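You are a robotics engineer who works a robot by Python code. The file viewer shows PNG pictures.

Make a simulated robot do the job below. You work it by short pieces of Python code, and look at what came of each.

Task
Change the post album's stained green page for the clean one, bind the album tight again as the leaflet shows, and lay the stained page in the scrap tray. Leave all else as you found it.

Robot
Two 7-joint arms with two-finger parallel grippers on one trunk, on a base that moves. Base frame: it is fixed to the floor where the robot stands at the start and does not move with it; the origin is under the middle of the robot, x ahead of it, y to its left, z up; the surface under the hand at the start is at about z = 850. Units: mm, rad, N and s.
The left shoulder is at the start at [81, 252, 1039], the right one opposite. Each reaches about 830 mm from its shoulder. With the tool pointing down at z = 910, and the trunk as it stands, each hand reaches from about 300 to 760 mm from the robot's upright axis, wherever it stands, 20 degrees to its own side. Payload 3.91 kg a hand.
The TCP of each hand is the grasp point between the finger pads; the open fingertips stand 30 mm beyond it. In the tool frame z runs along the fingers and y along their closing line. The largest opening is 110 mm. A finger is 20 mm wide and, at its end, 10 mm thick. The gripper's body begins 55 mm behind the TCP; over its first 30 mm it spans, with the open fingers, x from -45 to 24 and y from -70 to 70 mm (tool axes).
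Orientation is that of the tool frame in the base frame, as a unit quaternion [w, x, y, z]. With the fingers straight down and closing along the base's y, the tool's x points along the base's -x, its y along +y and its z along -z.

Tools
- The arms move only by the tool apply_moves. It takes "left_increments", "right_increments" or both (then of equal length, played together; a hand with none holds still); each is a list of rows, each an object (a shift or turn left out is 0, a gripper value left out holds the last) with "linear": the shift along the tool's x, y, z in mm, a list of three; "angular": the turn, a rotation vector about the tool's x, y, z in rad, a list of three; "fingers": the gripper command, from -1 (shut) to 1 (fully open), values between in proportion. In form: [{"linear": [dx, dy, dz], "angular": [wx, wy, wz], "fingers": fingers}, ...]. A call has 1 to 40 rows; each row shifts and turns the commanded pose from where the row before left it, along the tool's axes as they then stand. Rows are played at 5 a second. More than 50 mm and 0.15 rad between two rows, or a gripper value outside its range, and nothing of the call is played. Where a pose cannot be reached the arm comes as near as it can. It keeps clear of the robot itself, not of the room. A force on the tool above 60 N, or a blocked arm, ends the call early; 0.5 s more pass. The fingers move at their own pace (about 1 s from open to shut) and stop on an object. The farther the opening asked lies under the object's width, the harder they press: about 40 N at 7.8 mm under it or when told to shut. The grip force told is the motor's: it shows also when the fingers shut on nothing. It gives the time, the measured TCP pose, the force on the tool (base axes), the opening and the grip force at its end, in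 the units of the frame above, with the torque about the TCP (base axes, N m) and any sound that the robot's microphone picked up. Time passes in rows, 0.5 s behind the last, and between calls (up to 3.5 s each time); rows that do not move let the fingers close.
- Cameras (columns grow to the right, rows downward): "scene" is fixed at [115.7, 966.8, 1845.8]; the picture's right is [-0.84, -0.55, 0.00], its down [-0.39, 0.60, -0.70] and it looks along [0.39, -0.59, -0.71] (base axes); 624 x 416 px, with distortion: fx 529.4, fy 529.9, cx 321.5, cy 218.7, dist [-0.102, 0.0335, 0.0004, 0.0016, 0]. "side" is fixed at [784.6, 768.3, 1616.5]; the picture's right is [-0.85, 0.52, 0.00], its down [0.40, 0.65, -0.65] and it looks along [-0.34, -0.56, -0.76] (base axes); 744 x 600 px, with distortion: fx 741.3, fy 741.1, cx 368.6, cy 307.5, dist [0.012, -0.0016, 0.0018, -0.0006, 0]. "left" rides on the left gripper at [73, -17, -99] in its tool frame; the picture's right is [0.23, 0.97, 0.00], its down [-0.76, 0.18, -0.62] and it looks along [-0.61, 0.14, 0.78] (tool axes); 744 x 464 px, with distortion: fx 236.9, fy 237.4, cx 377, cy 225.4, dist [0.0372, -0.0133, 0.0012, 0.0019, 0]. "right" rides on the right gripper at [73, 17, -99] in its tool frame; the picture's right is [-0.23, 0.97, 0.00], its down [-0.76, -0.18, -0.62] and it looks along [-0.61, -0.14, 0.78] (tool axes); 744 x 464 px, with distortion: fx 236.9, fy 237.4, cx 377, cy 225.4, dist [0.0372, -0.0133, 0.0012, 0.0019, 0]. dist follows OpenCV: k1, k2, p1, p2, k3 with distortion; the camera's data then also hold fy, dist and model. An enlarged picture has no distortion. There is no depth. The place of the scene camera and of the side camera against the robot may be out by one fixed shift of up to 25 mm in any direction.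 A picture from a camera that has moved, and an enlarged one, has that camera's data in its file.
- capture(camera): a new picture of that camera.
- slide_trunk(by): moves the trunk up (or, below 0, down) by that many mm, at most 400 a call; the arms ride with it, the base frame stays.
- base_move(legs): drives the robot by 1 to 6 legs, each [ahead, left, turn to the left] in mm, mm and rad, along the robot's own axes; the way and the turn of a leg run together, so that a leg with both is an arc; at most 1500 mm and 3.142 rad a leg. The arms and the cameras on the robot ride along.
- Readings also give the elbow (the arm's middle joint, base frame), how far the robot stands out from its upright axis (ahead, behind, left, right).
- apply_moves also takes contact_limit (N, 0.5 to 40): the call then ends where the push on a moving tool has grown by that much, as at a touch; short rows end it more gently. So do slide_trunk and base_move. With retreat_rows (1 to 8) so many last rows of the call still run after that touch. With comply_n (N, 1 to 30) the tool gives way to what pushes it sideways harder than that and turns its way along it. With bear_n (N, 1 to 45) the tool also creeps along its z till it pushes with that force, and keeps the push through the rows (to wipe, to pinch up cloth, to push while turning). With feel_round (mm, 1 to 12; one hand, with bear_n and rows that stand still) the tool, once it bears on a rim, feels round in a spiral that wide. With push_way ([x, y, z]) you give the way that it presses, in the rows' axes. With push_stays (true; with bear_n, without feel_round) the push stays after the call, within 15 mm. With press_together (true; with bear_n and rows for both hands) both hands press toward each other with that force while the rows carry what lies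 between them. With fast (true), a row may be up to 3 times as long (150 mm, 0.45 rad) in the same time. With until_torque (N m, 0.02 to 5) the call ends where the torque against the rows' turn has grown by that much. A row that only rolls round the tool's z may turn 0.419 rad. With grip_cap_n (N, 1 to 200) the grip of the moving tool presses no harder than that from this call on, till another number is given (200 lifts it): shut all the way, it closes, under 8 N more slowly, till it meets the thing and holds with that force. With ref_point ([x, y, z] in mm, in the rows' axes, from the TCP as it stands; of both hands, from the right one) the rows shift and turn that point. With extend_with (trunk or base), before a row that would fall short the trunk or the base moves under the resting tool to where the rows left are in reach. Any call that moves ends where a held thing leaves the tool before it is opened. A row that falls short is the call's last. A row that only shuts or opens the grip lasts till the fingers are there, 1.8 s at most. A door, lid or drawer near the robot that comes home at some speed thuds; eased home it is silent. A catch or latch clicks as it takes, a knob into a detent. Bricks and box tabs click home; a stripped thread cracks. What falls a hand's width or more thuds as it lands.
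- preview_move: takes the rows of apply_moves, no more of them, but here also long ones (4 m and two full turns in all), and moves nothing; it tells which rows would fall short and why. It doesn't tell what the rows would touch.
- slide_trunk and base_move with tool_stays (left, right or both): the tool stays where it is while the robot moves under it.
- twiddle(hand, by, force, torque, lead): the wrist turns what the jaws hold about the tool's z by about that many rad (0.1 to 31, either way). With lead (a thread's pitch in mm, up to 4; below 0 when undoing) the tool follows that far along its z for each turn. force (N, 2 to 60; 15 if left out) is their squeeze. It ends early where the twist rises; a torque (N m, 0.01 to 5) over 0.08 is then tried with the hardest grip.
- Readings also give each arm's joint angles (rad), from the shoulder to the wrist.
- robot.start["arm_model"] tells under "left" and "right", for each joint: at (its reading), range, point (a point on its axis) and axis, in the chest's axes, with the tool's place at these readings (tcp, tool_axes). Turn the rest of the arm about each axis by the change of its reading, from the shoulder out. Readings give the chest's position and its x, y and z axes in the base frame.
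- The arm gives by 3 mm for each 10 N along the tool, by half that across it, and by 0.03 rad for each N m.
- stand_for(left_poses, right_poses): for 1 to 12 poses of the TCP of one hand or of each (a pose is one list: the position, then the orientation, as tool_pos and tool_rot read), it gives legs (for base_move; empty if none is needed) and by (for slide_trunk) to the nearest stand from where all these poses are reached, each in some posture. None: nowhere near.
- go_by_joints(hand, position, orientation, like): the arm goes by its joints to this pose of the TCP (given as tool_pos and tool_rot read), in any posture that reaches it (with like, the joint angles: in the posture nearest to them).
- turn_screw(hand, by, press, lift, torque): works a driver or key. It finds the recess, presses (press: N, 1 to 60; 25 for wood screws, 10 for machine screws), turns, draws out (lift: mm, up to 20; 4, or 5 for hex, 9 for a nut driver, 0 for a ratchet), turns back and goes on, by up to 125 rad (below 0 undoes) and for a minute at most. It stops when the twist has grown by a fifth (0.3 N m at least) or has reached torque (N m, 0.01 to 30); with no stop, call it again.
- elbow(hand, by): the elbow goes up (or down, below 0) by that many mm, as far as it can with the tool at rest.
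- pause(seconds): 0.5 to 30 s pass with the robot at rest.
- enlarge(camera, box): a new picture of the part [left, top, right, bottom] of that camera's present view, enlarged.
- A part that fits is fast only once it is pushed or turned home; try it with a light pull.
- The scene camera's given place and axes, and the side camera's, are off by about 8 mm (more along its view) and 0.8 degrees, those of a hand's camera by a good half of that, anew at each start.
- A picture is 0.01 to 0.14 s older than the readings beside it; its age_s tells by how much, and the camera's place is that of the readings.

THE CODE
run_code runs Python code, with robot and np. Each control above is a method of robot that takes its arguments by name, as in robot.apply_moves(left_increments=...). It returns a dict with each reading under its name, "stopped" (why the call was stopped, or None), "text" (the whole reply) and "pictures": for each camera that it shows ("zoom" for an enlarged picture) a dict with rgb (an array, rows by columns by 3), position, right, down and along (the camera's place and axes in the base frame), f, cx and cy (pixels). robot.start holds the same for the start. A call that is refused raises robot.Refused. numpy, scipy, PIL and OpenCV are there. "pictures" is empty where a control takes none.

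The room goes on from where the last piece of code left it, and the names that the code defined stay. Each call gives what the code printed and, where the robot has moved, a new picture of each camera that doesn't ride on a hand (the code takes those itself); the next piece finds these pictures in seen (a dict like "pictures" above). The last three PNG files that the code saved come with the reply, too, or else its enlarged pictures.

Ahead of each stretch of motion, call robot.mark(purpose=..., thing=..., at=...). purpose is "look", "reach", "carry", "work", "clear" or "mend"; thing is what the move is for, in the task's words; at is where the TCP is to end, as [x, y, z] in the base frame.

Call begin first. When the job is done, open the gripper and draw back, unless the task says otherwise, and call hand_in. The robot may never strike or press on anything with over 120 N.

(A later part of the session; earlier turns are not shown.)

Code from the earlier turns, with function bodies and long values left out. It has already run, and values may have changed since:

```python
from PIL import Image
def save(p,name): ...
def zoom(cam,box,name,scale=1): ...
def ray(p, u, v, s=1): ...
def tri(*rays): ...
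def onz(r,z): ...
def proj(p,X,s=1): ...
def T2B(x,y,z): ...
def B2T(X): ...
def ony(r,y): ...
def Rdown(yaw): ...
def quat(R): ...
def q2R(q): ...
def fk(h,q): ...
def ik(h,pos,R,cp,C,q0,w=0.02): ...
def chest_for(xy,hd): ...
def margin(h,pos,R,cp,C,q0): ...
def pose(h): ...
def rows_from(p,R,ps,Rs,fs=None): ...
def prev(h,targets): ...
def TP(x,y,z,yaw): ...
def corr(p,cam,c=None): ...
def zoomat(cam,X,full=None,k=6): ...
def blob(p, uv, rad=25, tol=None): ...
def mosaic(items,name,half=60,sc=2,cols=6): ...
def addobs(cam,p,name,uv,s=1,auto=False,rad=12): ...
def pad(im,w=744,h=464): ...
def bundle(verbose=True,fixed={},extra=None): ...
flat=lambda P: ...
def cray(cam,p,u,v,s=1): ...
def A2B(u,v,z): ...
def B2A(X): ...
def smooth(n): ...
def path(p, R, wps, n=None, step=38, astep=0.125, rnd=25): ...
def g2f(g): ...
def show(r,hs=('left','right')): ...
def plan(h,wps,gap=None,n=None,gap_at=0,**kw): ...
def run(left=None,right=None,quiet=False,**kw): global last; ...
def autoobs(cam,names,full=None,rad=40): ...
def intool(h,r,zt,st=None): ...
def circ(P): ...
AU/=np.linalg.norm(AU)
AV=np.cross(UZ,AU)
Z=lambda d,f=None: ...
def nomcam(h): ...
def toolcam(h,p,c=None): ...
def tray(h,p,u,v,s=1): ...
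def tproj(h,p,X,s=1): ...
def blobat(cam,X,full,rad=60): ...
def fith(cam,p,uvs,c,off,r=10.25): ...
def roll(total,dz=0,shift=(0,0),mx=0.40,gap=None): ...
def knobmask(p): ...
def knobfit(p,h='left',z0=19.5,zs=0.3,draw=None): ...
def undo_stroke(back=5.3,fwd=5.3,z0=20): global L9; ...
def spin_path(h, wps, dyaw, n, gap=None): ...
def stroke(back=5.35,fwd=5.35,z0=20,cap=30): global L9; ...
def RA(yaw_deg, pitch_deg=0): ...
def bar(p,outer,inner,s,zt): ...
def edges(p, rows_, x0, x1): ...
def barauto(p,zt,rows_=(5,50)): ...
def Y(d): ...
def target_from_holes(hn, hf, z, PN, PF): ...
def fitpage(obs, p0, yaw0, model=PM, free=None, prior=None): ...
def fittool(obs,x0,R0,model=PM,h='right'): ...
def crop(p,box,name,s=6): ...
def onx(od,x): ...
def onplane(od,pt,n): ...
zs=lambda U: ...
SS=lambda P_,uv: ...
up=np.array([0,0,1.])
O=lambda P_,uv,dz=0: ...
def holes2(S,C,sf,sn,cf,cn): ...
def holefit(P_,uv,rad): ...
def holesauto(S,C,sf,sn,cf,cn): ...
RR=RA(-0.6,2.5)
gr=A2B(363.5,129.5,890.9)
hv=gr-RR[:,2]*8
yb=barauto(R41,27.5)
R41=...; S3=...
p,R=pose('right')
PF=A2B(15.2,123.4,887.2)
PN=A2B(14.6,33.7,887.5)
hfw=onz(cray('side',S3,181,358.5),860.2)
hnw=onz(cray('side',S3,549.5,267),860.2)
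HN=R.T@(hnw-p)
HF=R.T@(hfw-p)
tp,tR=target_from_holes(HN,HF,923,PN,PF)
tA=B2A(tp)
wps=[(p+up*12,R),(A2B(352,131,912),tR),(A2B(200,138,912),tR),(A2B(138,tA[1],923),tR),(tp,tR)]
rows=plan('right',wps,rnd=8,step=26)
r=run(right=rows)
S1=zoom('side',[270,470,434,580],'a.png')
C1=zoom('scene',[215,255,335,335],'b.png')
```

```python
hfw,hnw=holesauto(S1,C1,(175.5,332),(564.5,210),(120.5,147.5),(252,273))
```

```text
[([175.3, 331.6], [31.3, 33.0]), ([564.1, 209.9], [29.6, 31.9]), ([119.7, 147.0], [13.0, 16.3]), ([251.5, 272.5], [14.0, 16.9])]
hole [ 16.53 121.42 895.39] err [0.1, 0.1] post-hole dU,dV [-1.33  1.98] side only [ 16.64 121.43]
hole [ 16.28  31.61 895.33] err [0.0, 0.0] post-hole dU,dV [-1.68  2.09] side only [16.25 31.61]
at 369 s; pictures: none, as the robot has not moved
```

```python
r=run(right=[{'linear':[-0.75,-1.0,1.0],'angular':[0,0,0.002]},{'linear':[-0.5,-0.7,1.2],'angular':[0,0,0.002]}],contact_limit=2.5)
S1=zoom('side',[270,470,434,580],'a.png'); C1=zoom('scene',[215,255,335,335],'b.png')
hfw,hnw=holesauto(S1,C1,(169,343),(557,222),(115,149),(247,274))
```

```text
t 369.5 stopped: None
  right [671.1 383.1 920.3] A [ 97.95 142.13 920.3 ] yawA -0.33 tilt [0.23 0.11] F [-0.3, -1.0, 0.3] T [-0.01, -0.07, 0.0] gap 20.6 grip 40.4 q [ 2.2   0.01 -1.4   1.4   1.58 -1.75 -0.03]
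  >> right joints allow a turn about the tool's z of: [2.967, -2.967]
[([161.5, 345.9], [31.3, 33.0]), ([550.7, 224.4], [30.5, 31.7]), ([112.9, 147.2], [12.9, 16.4]), ([244.0, 272.6], [14.3, 16.8])]
hole [ 15.26 124.99 893.13] err [0.2, 0.2] post-hole dU,dV [-0.06 -1.59] side only [ 15.45 125.  ]
hole [ 14.96  35.17 892.93] err [0.0, 0.0] post-hole dU,dV [-0.36 -1.47] side only [15.   35.17]
at 370 s; pictures: scene, side, a.png, b.png
```

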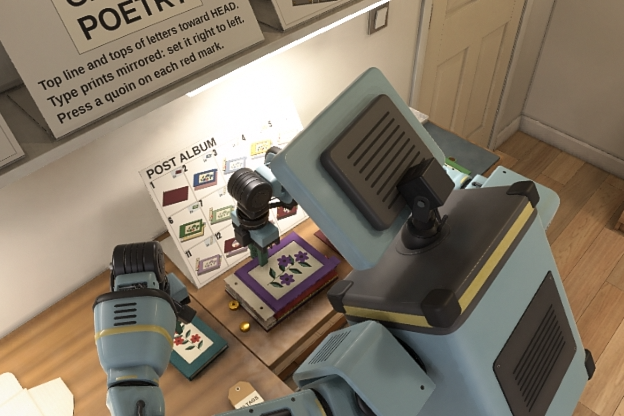

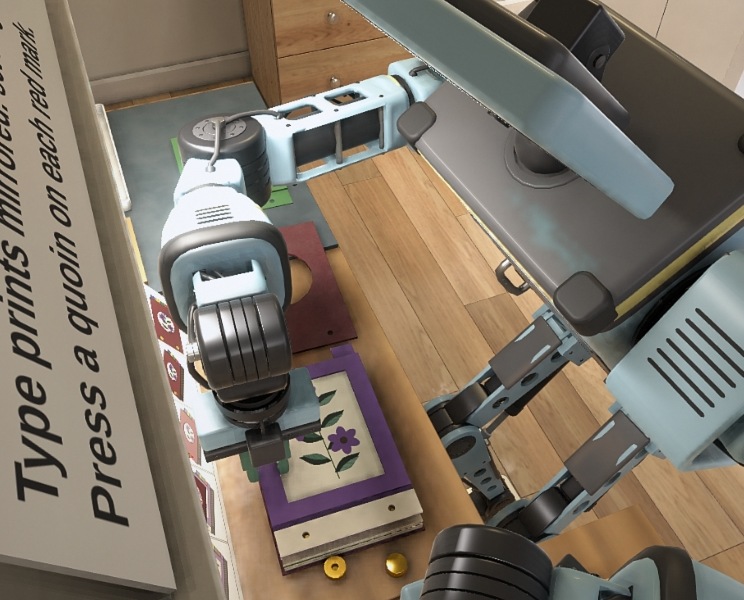

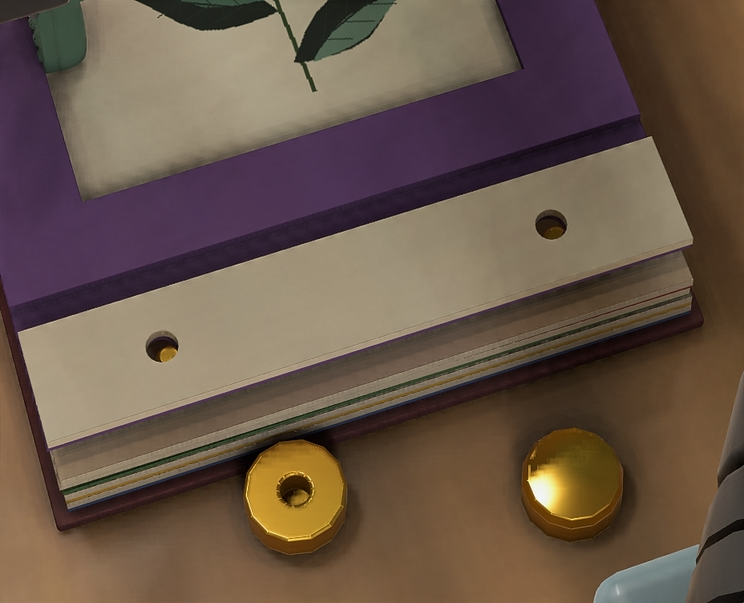

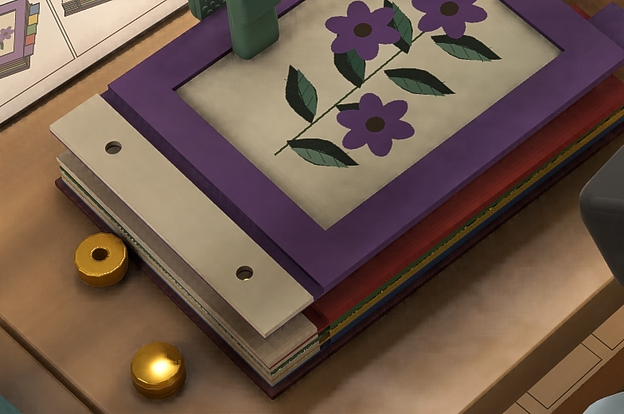

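```python
rows=[{'linear':[-0.1,0.9,0.3]},Z(0.7),Z(1.0),Z(1.0),Z(1.0),Z(1.5),Z(1.5)]
r=run(right=rows,contact_limit=2.5,comply_n=1.0)
S1=zoom('side',[270,470,434,580],'a.png'); C1=zoom('scene',[215,255,335,335],'b.png')
```

```text
t 371.2 stopped: None
  right [669.5 384.4 913.1] A [ 97.04 140.28 913.1 ] yawA -0.33 tilt [0.23 0.11] F [0.3, 0.2, -0.7] T [0.01, -0.09, 0.0] gap 20.6 grip 39.6 q [ 2.19  0.01 -1.41  1.41  1.57 -1.74 -0.02]
  >> right joints allow a turn about the tool's z of: [2.967, -2.967]
at 371 s; pictures: scene, side, a.png, b.png
```

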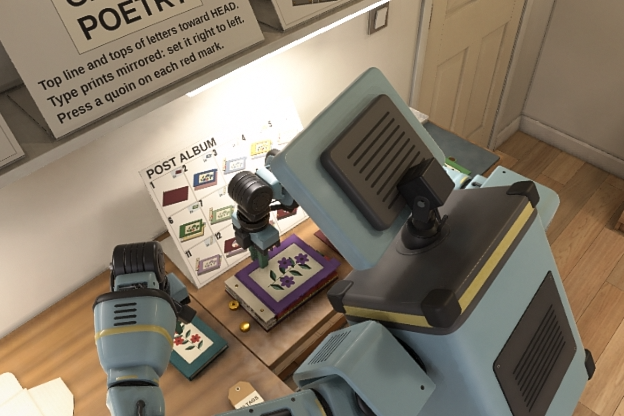

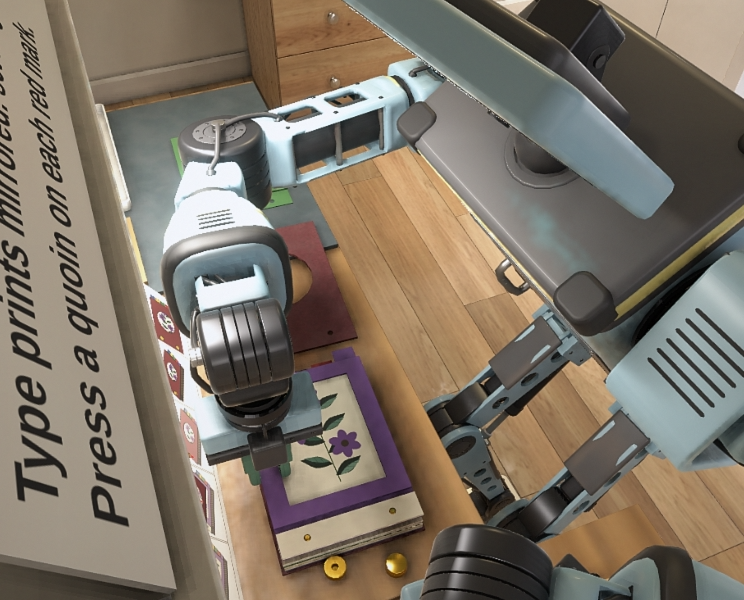

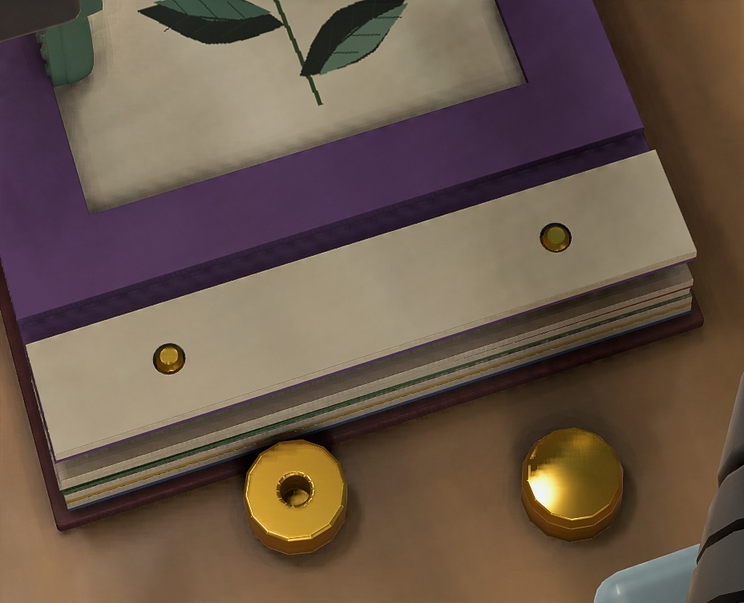

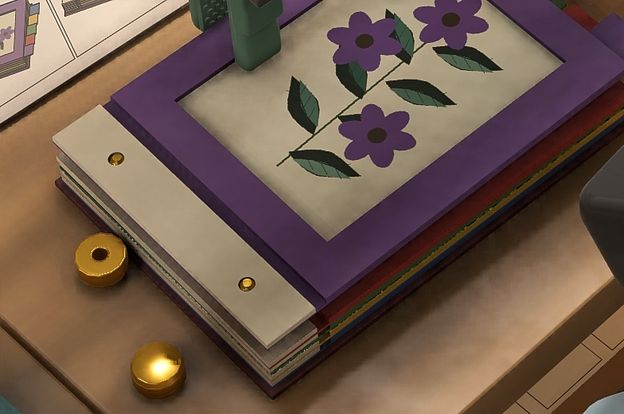

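```python
rows=[{'linear':[0.4,0.2,1.2]},Z(1.5),Z(2),Z(2),Z(1.5),Z(1.0),Z(0.8),Z(0.8),Z(0.6)]
r=run(right=rows,contact_limit=3.5,comply_n=1.0)
S1=zoom('side',[270,470,434,580],'a.png'); C1=zoom('scene',[215,255,335,335],'b.png')
```

```text
t 373.3 stopped: None
  right [670.6 382.6 904.8] A [ 98.55 141.75 904.8 ] yawA -0.33 tilt [0.07 0.09] F [-0.5, 0.2, 1.8] T [-0.01, -0.05, 0.01] gap 20.6 grip 40.1 q [ 2.17  0.02 -1.42  1.42  1.55 -1.73 -0.02]
  >> right joints allow a turn about the tool's z of: [2.967, -2.967]
at 373 s; pictures: scene, side, a.png, b.png
```

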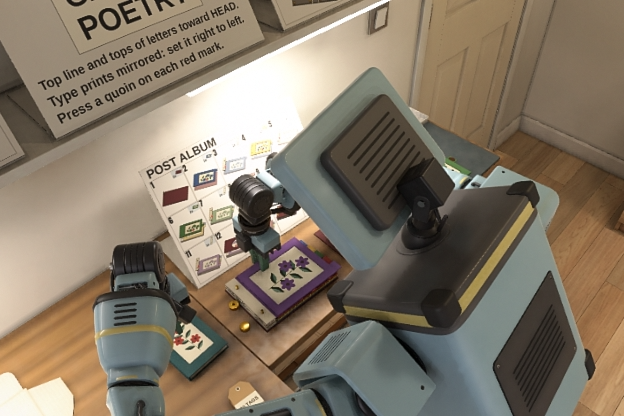

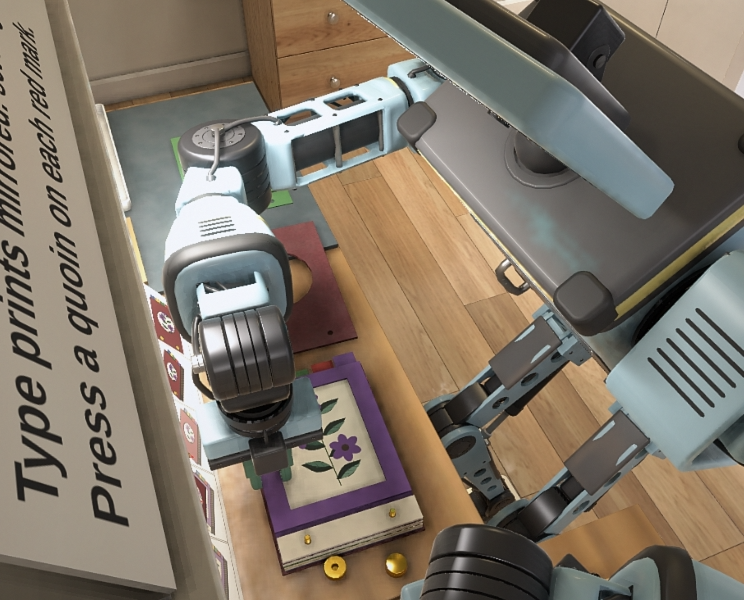

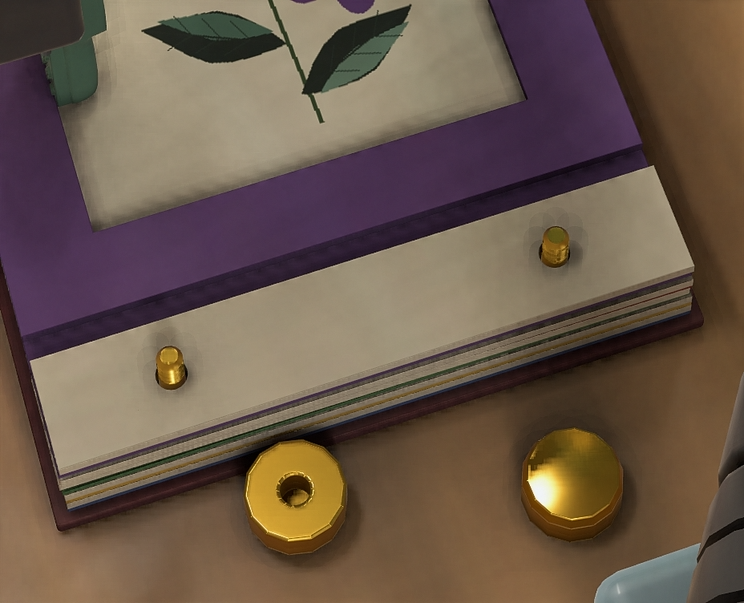

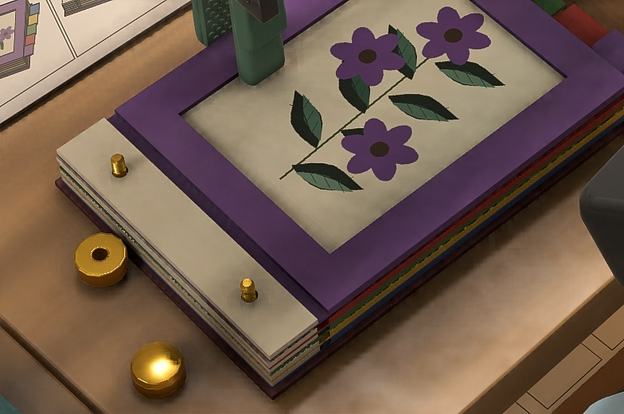

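```python
p,R=pose('right')
robot.mark(purpose='clear',thing='purple page',at=(p+up*10).tolist())
r=run(right=[Z(-0.8),{'fingers':g2f(30)}],quiet=True)
p,R=pose('right')
RR=RA(-0.6,2.46); gr=A2B(389,127,884.6); hv=gr-RR[:,2]*11
robot.mark(purpose='reach',thing='front cover',at=gr.tolist())
wps=[(p+up*11,R),(A2B(245,136,916),RR),(hv+up*4-AU*15,RR),(hv,RR)]
r=run(right=plan('right',wps,rnd=6,step=40,gap=40,gap_at=3))
R41=zoom('right',[290,110,490,260],'a.png')
S3=zoom('side',[195,210,375,380],'c.png')
Image.fromarray(robot.capture(camera='right')['pictures']['right']['rgb']).resize((1116,696)).save('b.png')
```

```text
t 376.4 stopped: None
  right [594.3 103.  893.6] A [388.09 129.03 893.6 ] yawA -0.58 tilt [2.36 0.01] F [0.5, 0.5, 1.2] T [0.01, -0.01, 0.03] gap 40.4 grip 0.0 q [ 2.18  0.89 -1.44  2.12  1.65 -1.72 -0.18]
  >> right joints allow a turn about the tool's z of: [3.142, -2.793]
at 376 s; pictures: scene, side, a.png, c.png, b.png
```

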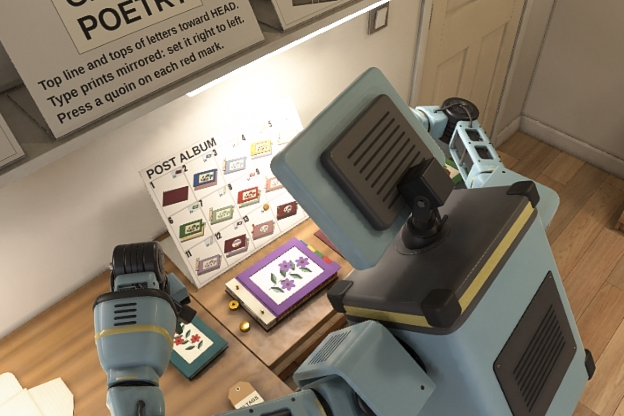

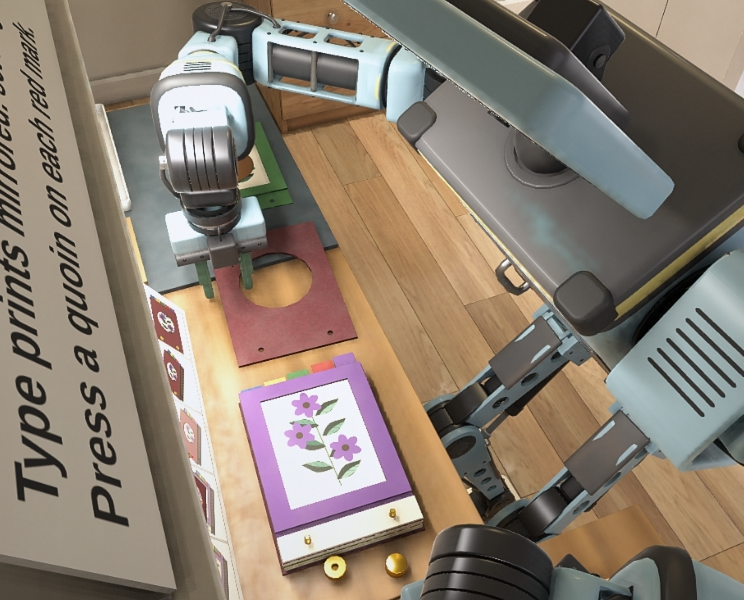

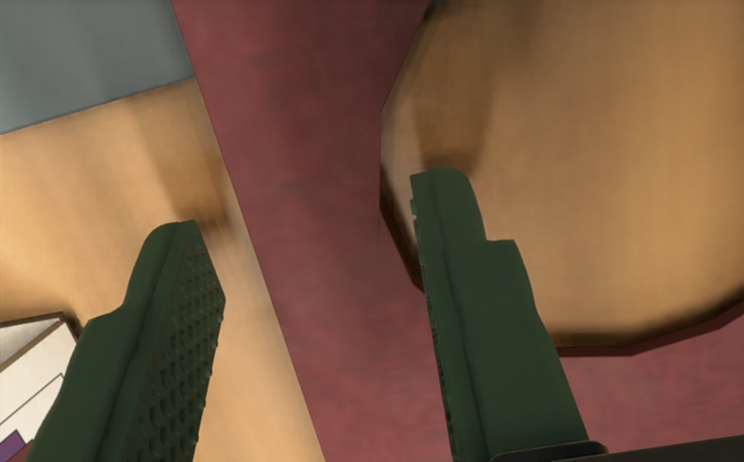

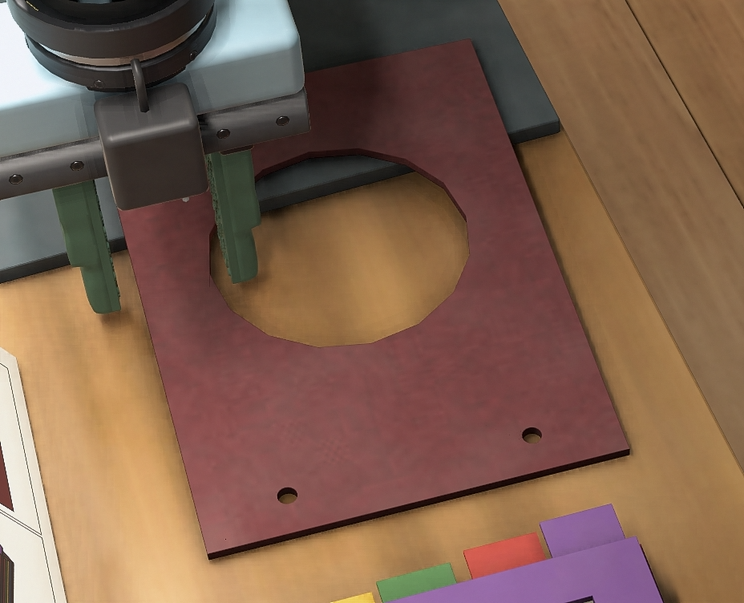

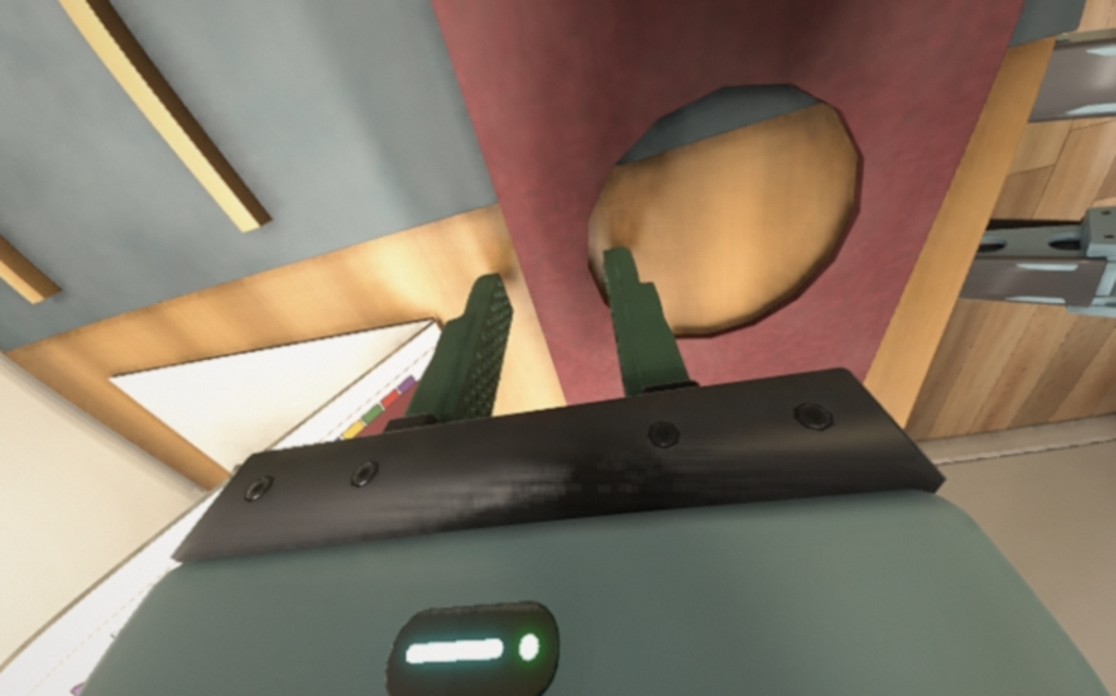

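```python
for zt in (35,36,37):
    print(zt,[onz(tray('right',R41,*uv),zt)[:2].round(2).tolist() for uv in [(172,0),(326,461),(383,110),(379,205),(413,284)]])
zc_=lambda U: 853.2+(U-263)*np.tan(np.radians(2.46))
def SC(P_,uv):
    X=onz(cray('side',P_,*uv),854); return onz(cray('side',P_,*uv),zc_(B2A(X)[0]))
for nm,uv in dict(hf=(287.5,495.5),hn=(531.5,435),cf=(208,554),cn=(630,449),tn=(471,40)).items(): print(nm,B2A(SC(S3,uv)))
p,R=pose('right'); print(R.T@(SC(S3,(208,554))-p))
```

```text
35 [[46.67, -12.6], [-66.66, -12.9], [20.72, 18.27], [2.21, 14.05], [-17.62, 17.7]]
36 [[46.5, -12.85], [-67.69, -13.15], [20.35, 18.25], [1.7, 14.0], [-18.28, 17.68]]
37 [[46.33, -13.11], [-68.72, -13.41], [19.98, 18.23], [1.2, 13.95], [-18.94, 17.66]]
hf [283.   110.36 854.06]
hn [281.73  20.67 854.  ]
cf [267.43 142.42 853.37]
cn [264.87 -11.16 853.26]
tn [479.38 -13.87 862.9 ]
[-122.34  -12.15   35.22]
at 376 s; pictures: none, as the robot has not moved
```

```python
R42=zoom('right',[560,0,720,200],'b.png')
```

```text
at 376 s; pictures: b.png
```

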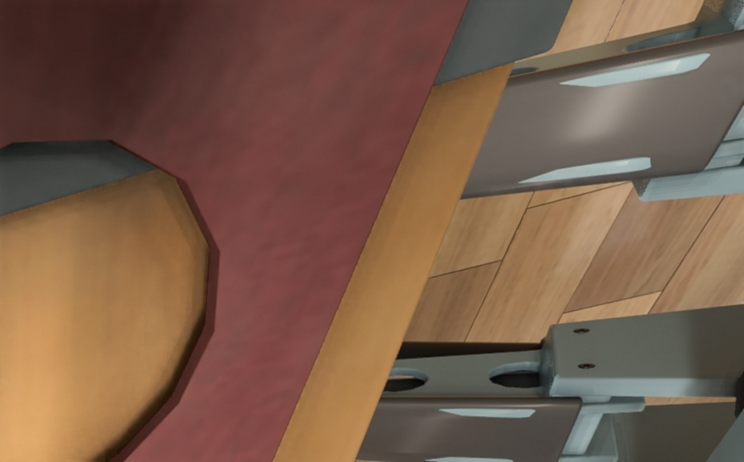

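```python
for zt in (34,35,36,37):
    a=[onz(tray('right',R41,*uv),zt) for uv in [(172,0),(326,461)]]; b=[onz(tray('right',R42,*uv),zt) for uv in [(467,0),(274,461)]]
    print(zt,np.round(b,1).tolist(),np.mean([x[1] for x in b])-np.mean([x[1] for x in a]))
```

```text
34 [[54.6, 140.8, 34.0], [-42.5, 139.6, 34.0]] 152.66533141553407
35 [[54.5, 141.7, 35.0], [-43.4, 140.5, 35.0]] 153.8284899651483
36 [[54.4, 142.6, 36.0], [-44.2, 141.4, 36.0]] 154.99164851476252
37 [[54.3, 143.5, 37.0], [-45.1, 142.3, 37.0]] 156.15480706437677
at 376 s; pictures: none, as the robot has not moved
```

```python
r=run(right=[{'linear':[1.3,0.7,3.0],'angular':[0,0,0.003]},{'linear':[0.8,0.4,4.2]},Z(2.5)],contact_limit=3)
R41=zoom('right',[290,110,490,260],'a.png'); R42=zoom('right',[560,0,720,200],'b.png')
```

```text
t 377.4 stopped: None
  right [589.9 101.1 881.6] A [390.92 125.15 881.6 ] yawA -1.15 tilt [2.27 0.07] F [0.3, -0.2, 1.1] T [0.01, -0.02, 0.0] gap 40.4 grip 0.1 q [ 2.15  0.9  -1.45  2.14  1.62 -1.71 -0.17]
  >> right joints allow a turn about the tool's z of: [3.142, -2.793]
at 377 s; pictures: scene, side, a.png, b.png
```

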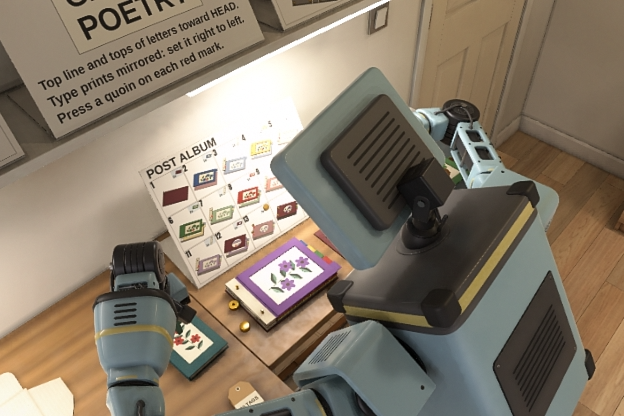

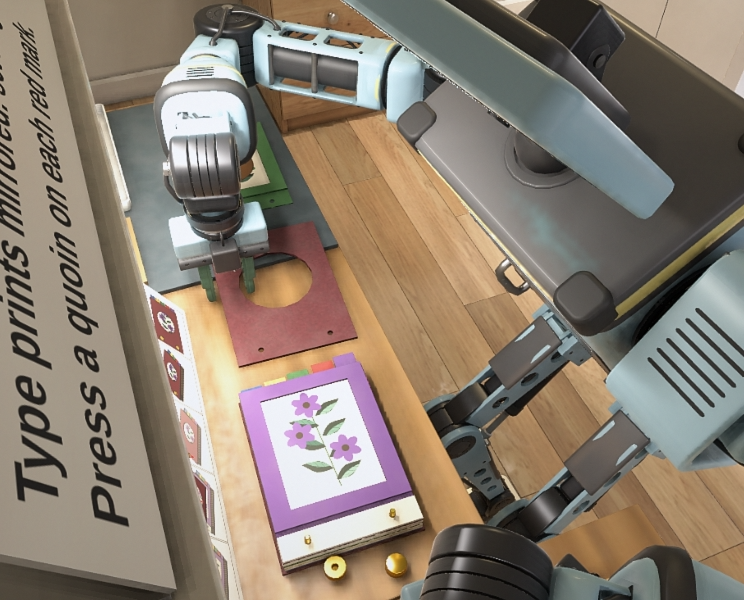

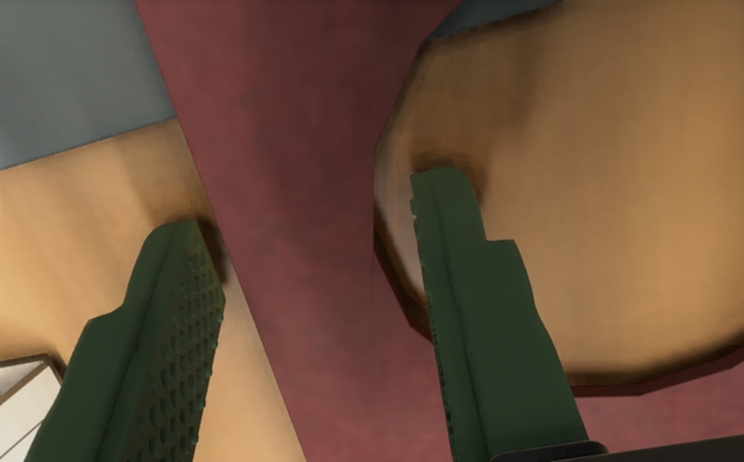

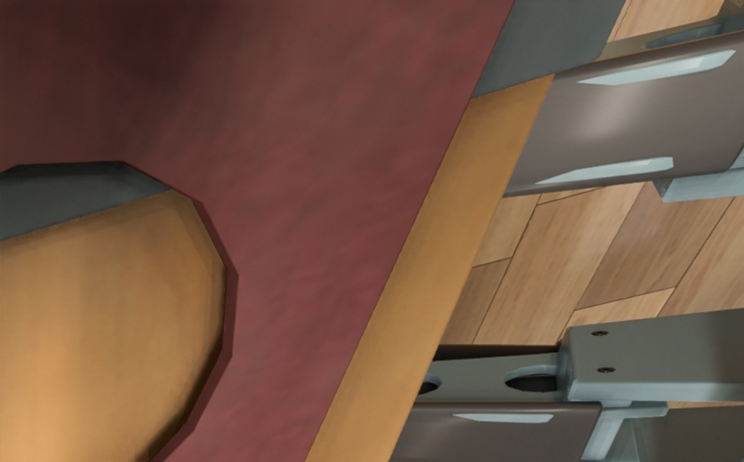

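```python
for zt in (23,24,25,26):
    a=[onz(tray('right',R41,*uv),zt) for uv in [(135,0),(306,461)]]; b=[onz(tray('right',R42,*uv),zt) for uv in [(514,0),(305,461)]]
    print(zt,np.round(a,1).tolist(),np.mean([x[1] for x in b])-np.mean([x[1] for x in a]),onz(tray('right',R41,373,248),zt))
```

```text
23 [[50.0, -15.0, 23.0], [-53.3, -14.5, 23.0]] 152.4862962179469 [-0.14 11.92 23.  ]
24 [[49.8, -15.3, 24.0], [-54.3, -14.8, 24.0]] 153.75436652836893 [-0.72 11.85 24.  ]
25 [[49.7, -15.6, 25.0], [-55.3, -15.0, 25.0]] 155.02243683879107 [-1.3  11.78 25.  ]
26 [[49.5, -15.9, 26.0], [-56.3, -15.3, 26.0]] 156.2905071492131 [-1.88 11.7  26.  ]
at 377 s; pictures: none, as the robot has not moved
```

```python
r=run(right=[{'linear':[0,-0.2,-1.0]},{'fingers':g2f(33)},{'fingers':-1}])
R41=zoom('right',[290,110,490,260],'a.png'); R42=zoom('right',[560,0,720,200],'b.png')
S3=zoom('side',[225,295,365,380],'c.png')
```

```text
t 378.5 stopped: None
  right [589.8 102.3 885. ] A [389.77 124.79 885.  ] yawA -1.15 tilt [ 2.36 -0.  ] F [-0.2, 0.5, 0.7] T [-0.03, 0.03, 0.02] gap 28.2 grip 39.8 q [ 2.15  0.9  -1.45  2.14  1.63 -1.71 -0.16]
  >> right joints allow a turn about the tool's z of: [3.142, -2.793]
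at 379 s; pictures: scene, side, a.png, b.png, c.png
```

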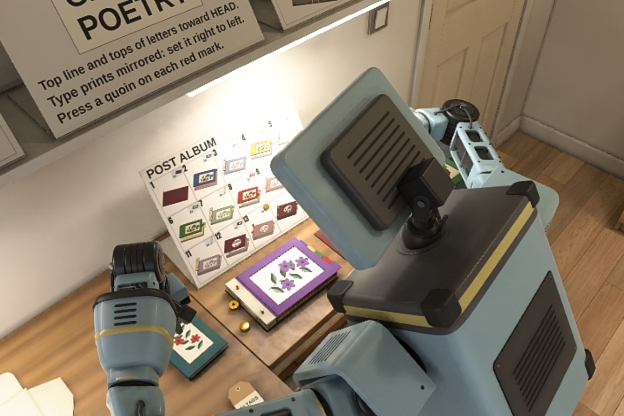

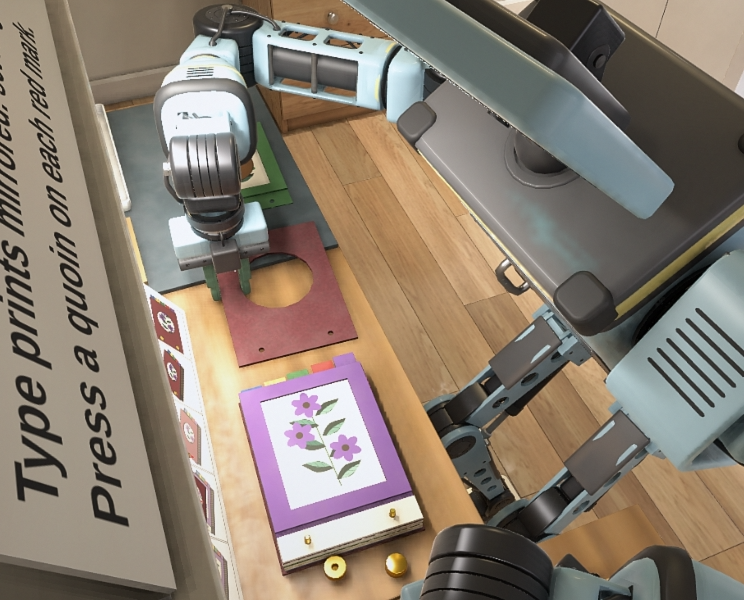

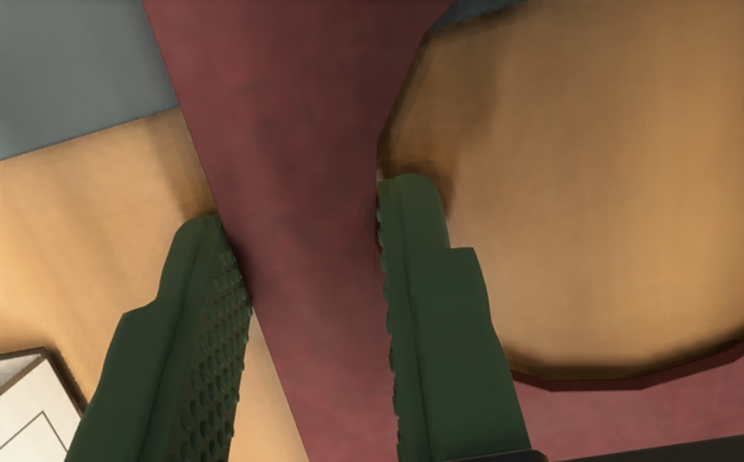

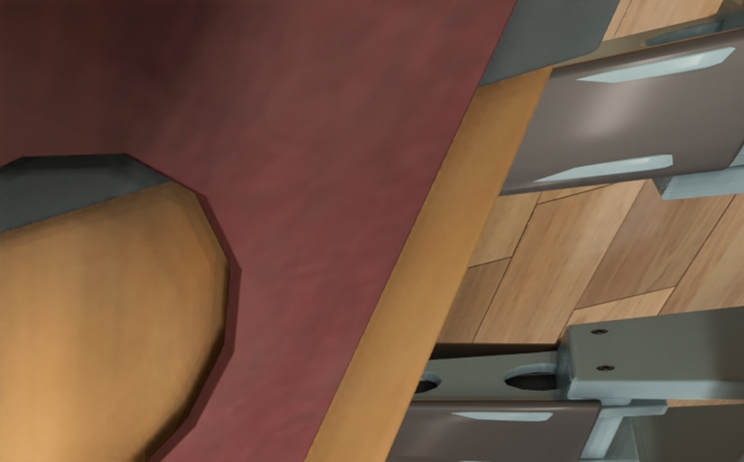

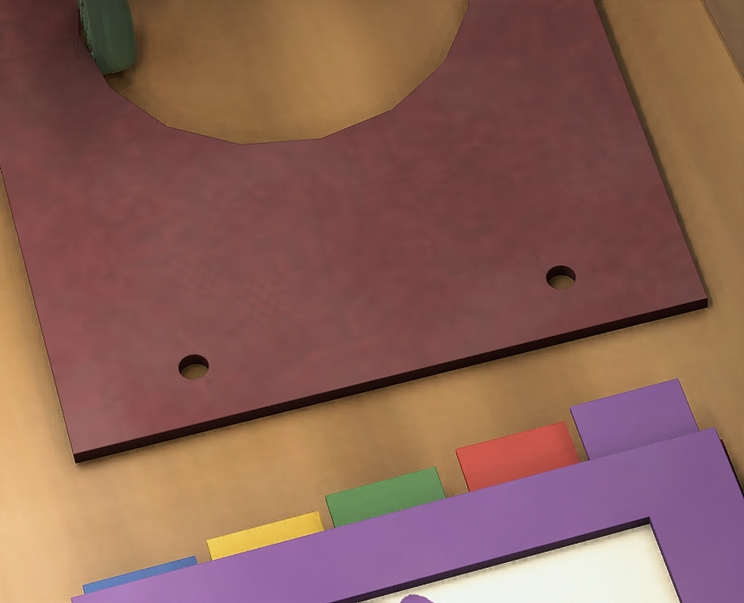

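```python
p,R=pose('right')
hfw=onz(cray('side',S3,193.5,366.5),854.1); hnw=onz(cray('side',S3,561,277),854.1)
HN=R.T@(hnw-p); HF=R.T@(hfw-p); print(HN,HF)
tp,tR=target_from_holes(HN,HF,920.5,PN,PF); print(B2A(tp),np.degrees(np.arctan2(tR[:,0]@AV,tR[:,0]@AU)))
tA=B2A(tp)
wps=[(p+up*20,R),(A2B(380,126,913),tR),(A2B(220,136,913),tR),(A2B(160,tA[1],920.5),tR),(tp,tR)]
rows=plan('right',wps,rnd=8,step=26)
print(len(rows),[np.round(x['linear'],0).tolist() for x in rows])
robot.mark(purpose='carry',thing='front cover',at=tp.tolist())
r=run(right=rows)
S1=zoom('side',[270,470,434,580],'a.png'); C1=zoom('scene',[215,255,335,335],'b.png')
```

```text
[-107.77  106.81   26.4 ] [-107.78   16.88   26.47]
[123.09 139.66 920.5 ] -0.3906292238956293
15 [[0.0, -0.0, -4.0], [0.0, -0.0, -11.0], [-10.0, -1.0, -12.0], [-24.0, -1.0, -1.0], [-25.0, -1.0, 0.0], [-25.0, -1.0, 0.0], [-25.0, -1.0, 0.0], [-25.0, -1.0, 0.0], [-25.0, -1.0, 0.0], [-25.0, -1.0, -2.0], [-25.0, -1.0, -3.0], [-24.0, -1.0, -3.0], [-19.0, 0.0, -0.0], [-11.0, 0.0, 0.0], [-4.0, 0.0, 0.0]]
t 381.9 stopped: None
  right [663.2 358.7 919.4] A [123.49 139.81 919.4 ] yawA -0.17 tilt [-0.18  0.14] F [-0.1, 0.2, 0.0] T [-0.02, -0.08, 0.0] gap 28.2 grip 40.0 q [ 2.26  0.1  -1.47  1.51  1.66 -1.68 -0.  ]
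  >> right joints allow a turn about the tool's z of: [2.967, -2.967]
at 382 s; pictures: scene, side, a.png, b.png
```

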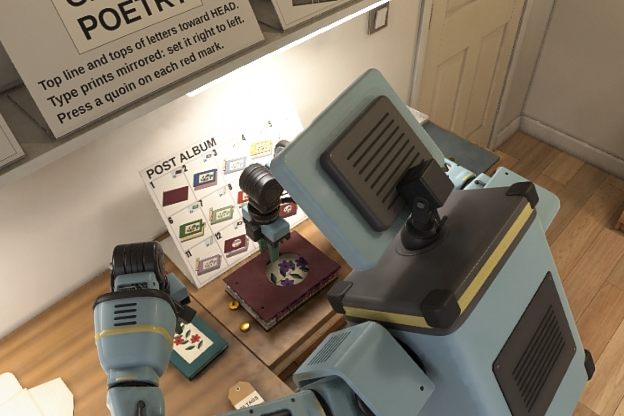

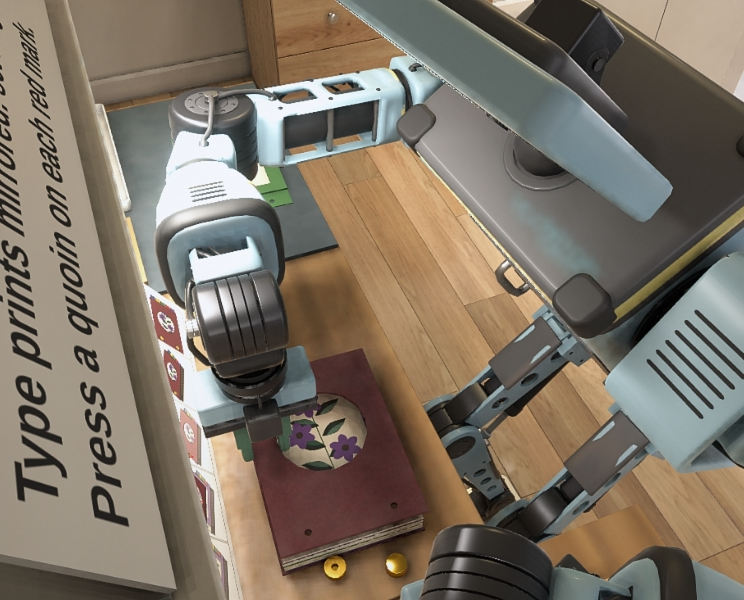

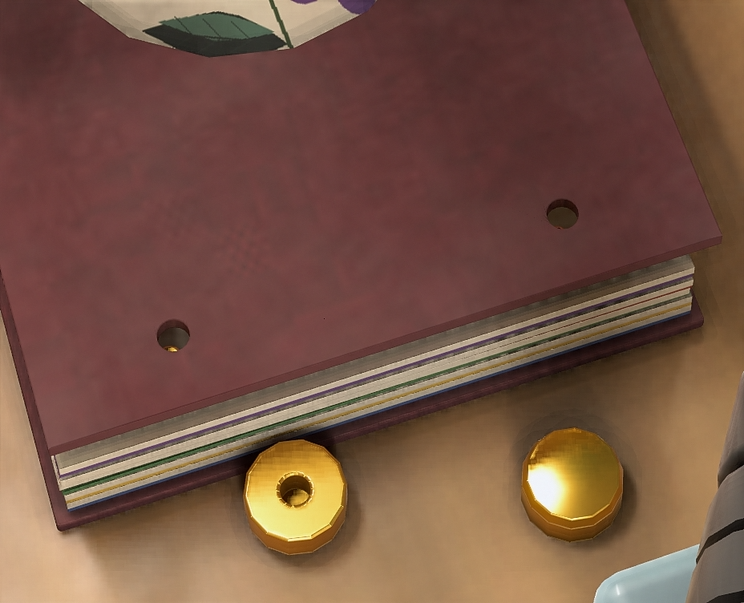

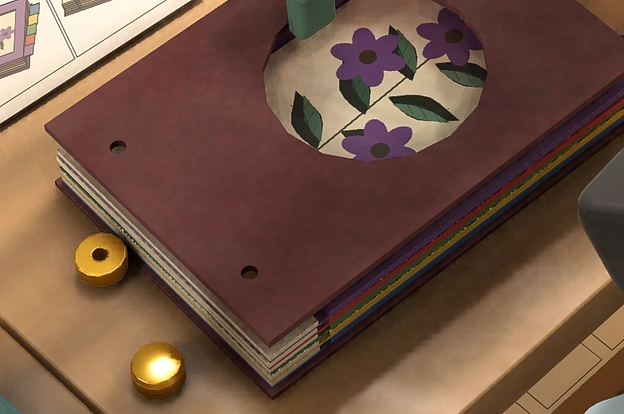

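```python
hfw,hnw=holesauto(S1,C1,(173.5,335.5),(562.5,214),(117.5,147),(249.5,272))
```

```text
[([173.0, 335.4], [32.8, 33.5]), ([561.8, 213.5], [30.1, 32.5]), ([117.5, 146.6], [12.9, 16.7]), ([249.0, 272.0], [13.7, 17.1])]
hole [ 15.85 122.15 895.52] err [0.1, 0.1] post-hole dU,dV [-0.65  1.25] side only [ 15.91 122.15]
hole [ 15.58  32.42 895.49] err [0.0, 0.0] post-hole dU,dV [-0.98  1.28] side only [15.54 32.42]
at 382 s; pictures: none, as the robot has not moved
```

```python
r=run(right=[{'linear':[-0.4,-0.3,1.8]},{'linear':[-0.25,-0.2,1.6]}],contact_limit=2.5)
S1=zoom('side',[270,470,434,580],'a.png'); C1=zoom('scene',[215,255,335,335],'b.png')
hfw,hnw=holesauto(S1,C1,(170,345),(558,224),(116,150),(248,275))
```

```text
t 382.6 stopped: None
  right [662.9 360.8 917.6] A [121.51 139.05 917.6 ] yawA -0.17 tilt [-0.18  0.14] F [0.6, -0.2, -0.6] T [-0.01, -0.06, -0.03] gap 28.2 grip 40.2 q [ 2.25  0.1  -1.48  1.51  1.66 -1.68 -0.  ]
  >> right joints allow a turn about the tool's z of: [2.967, -2.967]
[([173.5, 345.7], [32.6, 33.4]), ([561.8, 223.5], [30.0, 32.1]), ([115.7, 151.7], [13.1, 16.7]), ([247.0, 277.2], [14.4, 17.1])]
hole [ 14.77 122.49 892.68] err [0.1, 0.1] post-hole dU,dV [0.43 0.91] side only [ 14.88 122.5 ]
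hole [ 14.51  32.69 892.68] err [0.0, 0.0] post-hole dU,dV [0.09 1.01] side only [14.53 32.69]
at 383 s; pictures: scene, side, a.png, b.png
```

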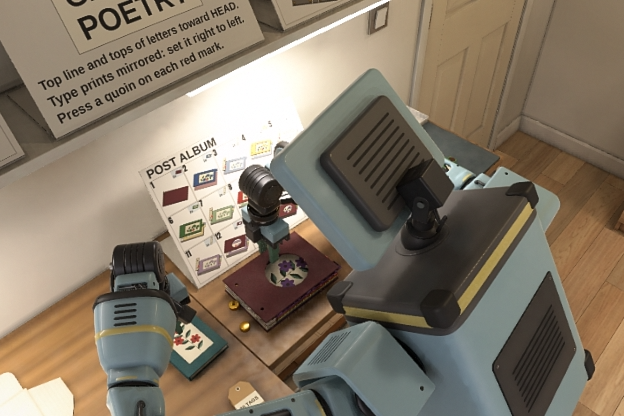

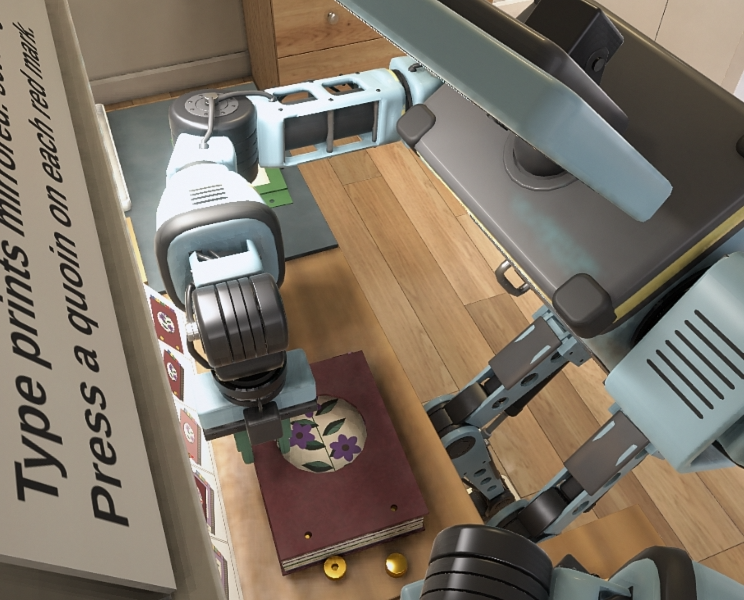

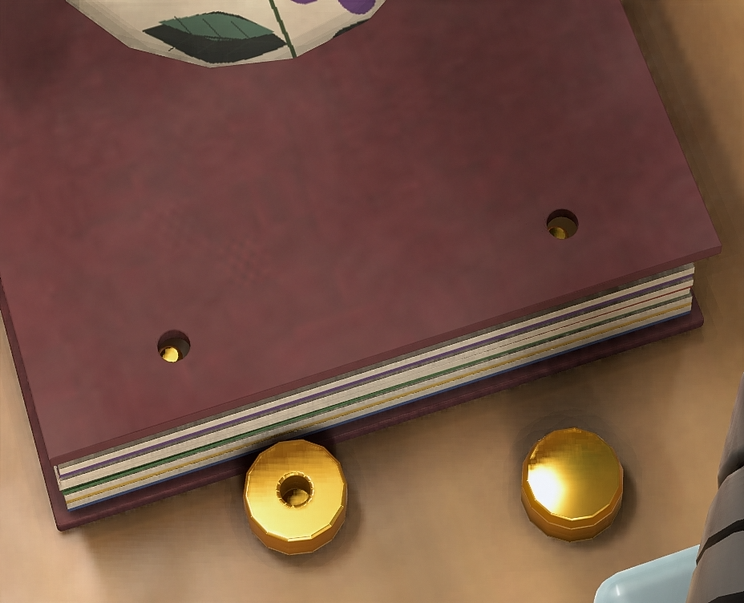

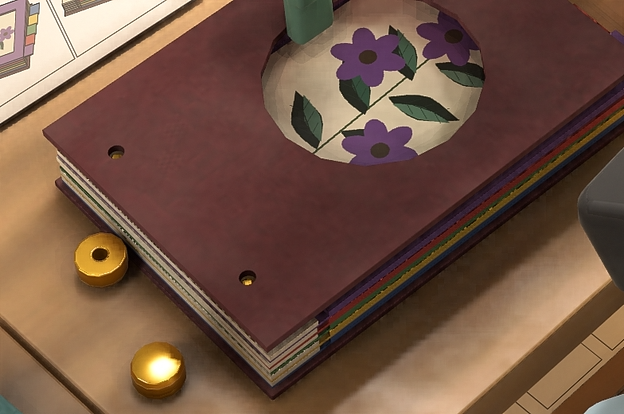

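```python
rows=[{'linear':[0.2,-0.6,0.6]},Z(1.0),Z(1.0),Z(1.0),Z(1.5),Z(2),Z(2),Z(2),Z(1.2),Z(1.0),Z(0.8),Z(0.6)]
r=run(right=rows,contact_limit=3,comply_n=1.0)
S1=zoom('side',[270,470,434,580],'a.png'); C1=zoom('scene',[215,255,335,335],'b.png')
```

```text
t 385.1 stopped: stopped in row 10 (right hand): the force on the tool changed by as much as was asked; the commanded pose now lies on the row's line, as far along as the tool got
  right [663.2 360.  905. ] A [122.23 139.52 905.  ] yawA -0.17 tilt [-0.64 -0.07] F [0.8, -0.5, -0.5] T [-0.02, -0.01, 0.02] gap 28.2 grip 39.7 q [ 2.23  0.11 -1.48  1.52  1.64 -1.66 -0.  ]
  >> right joints allow a turn about the tool's z of: [2.967, -2.967]
  >> stopped in row 10 (right hand): the force on the tool changed by as much as was asked; the commanded pose now lies on the row's line, as far along as the tool got
at 385 s; pictures: scene, side, a.png, b.png
```

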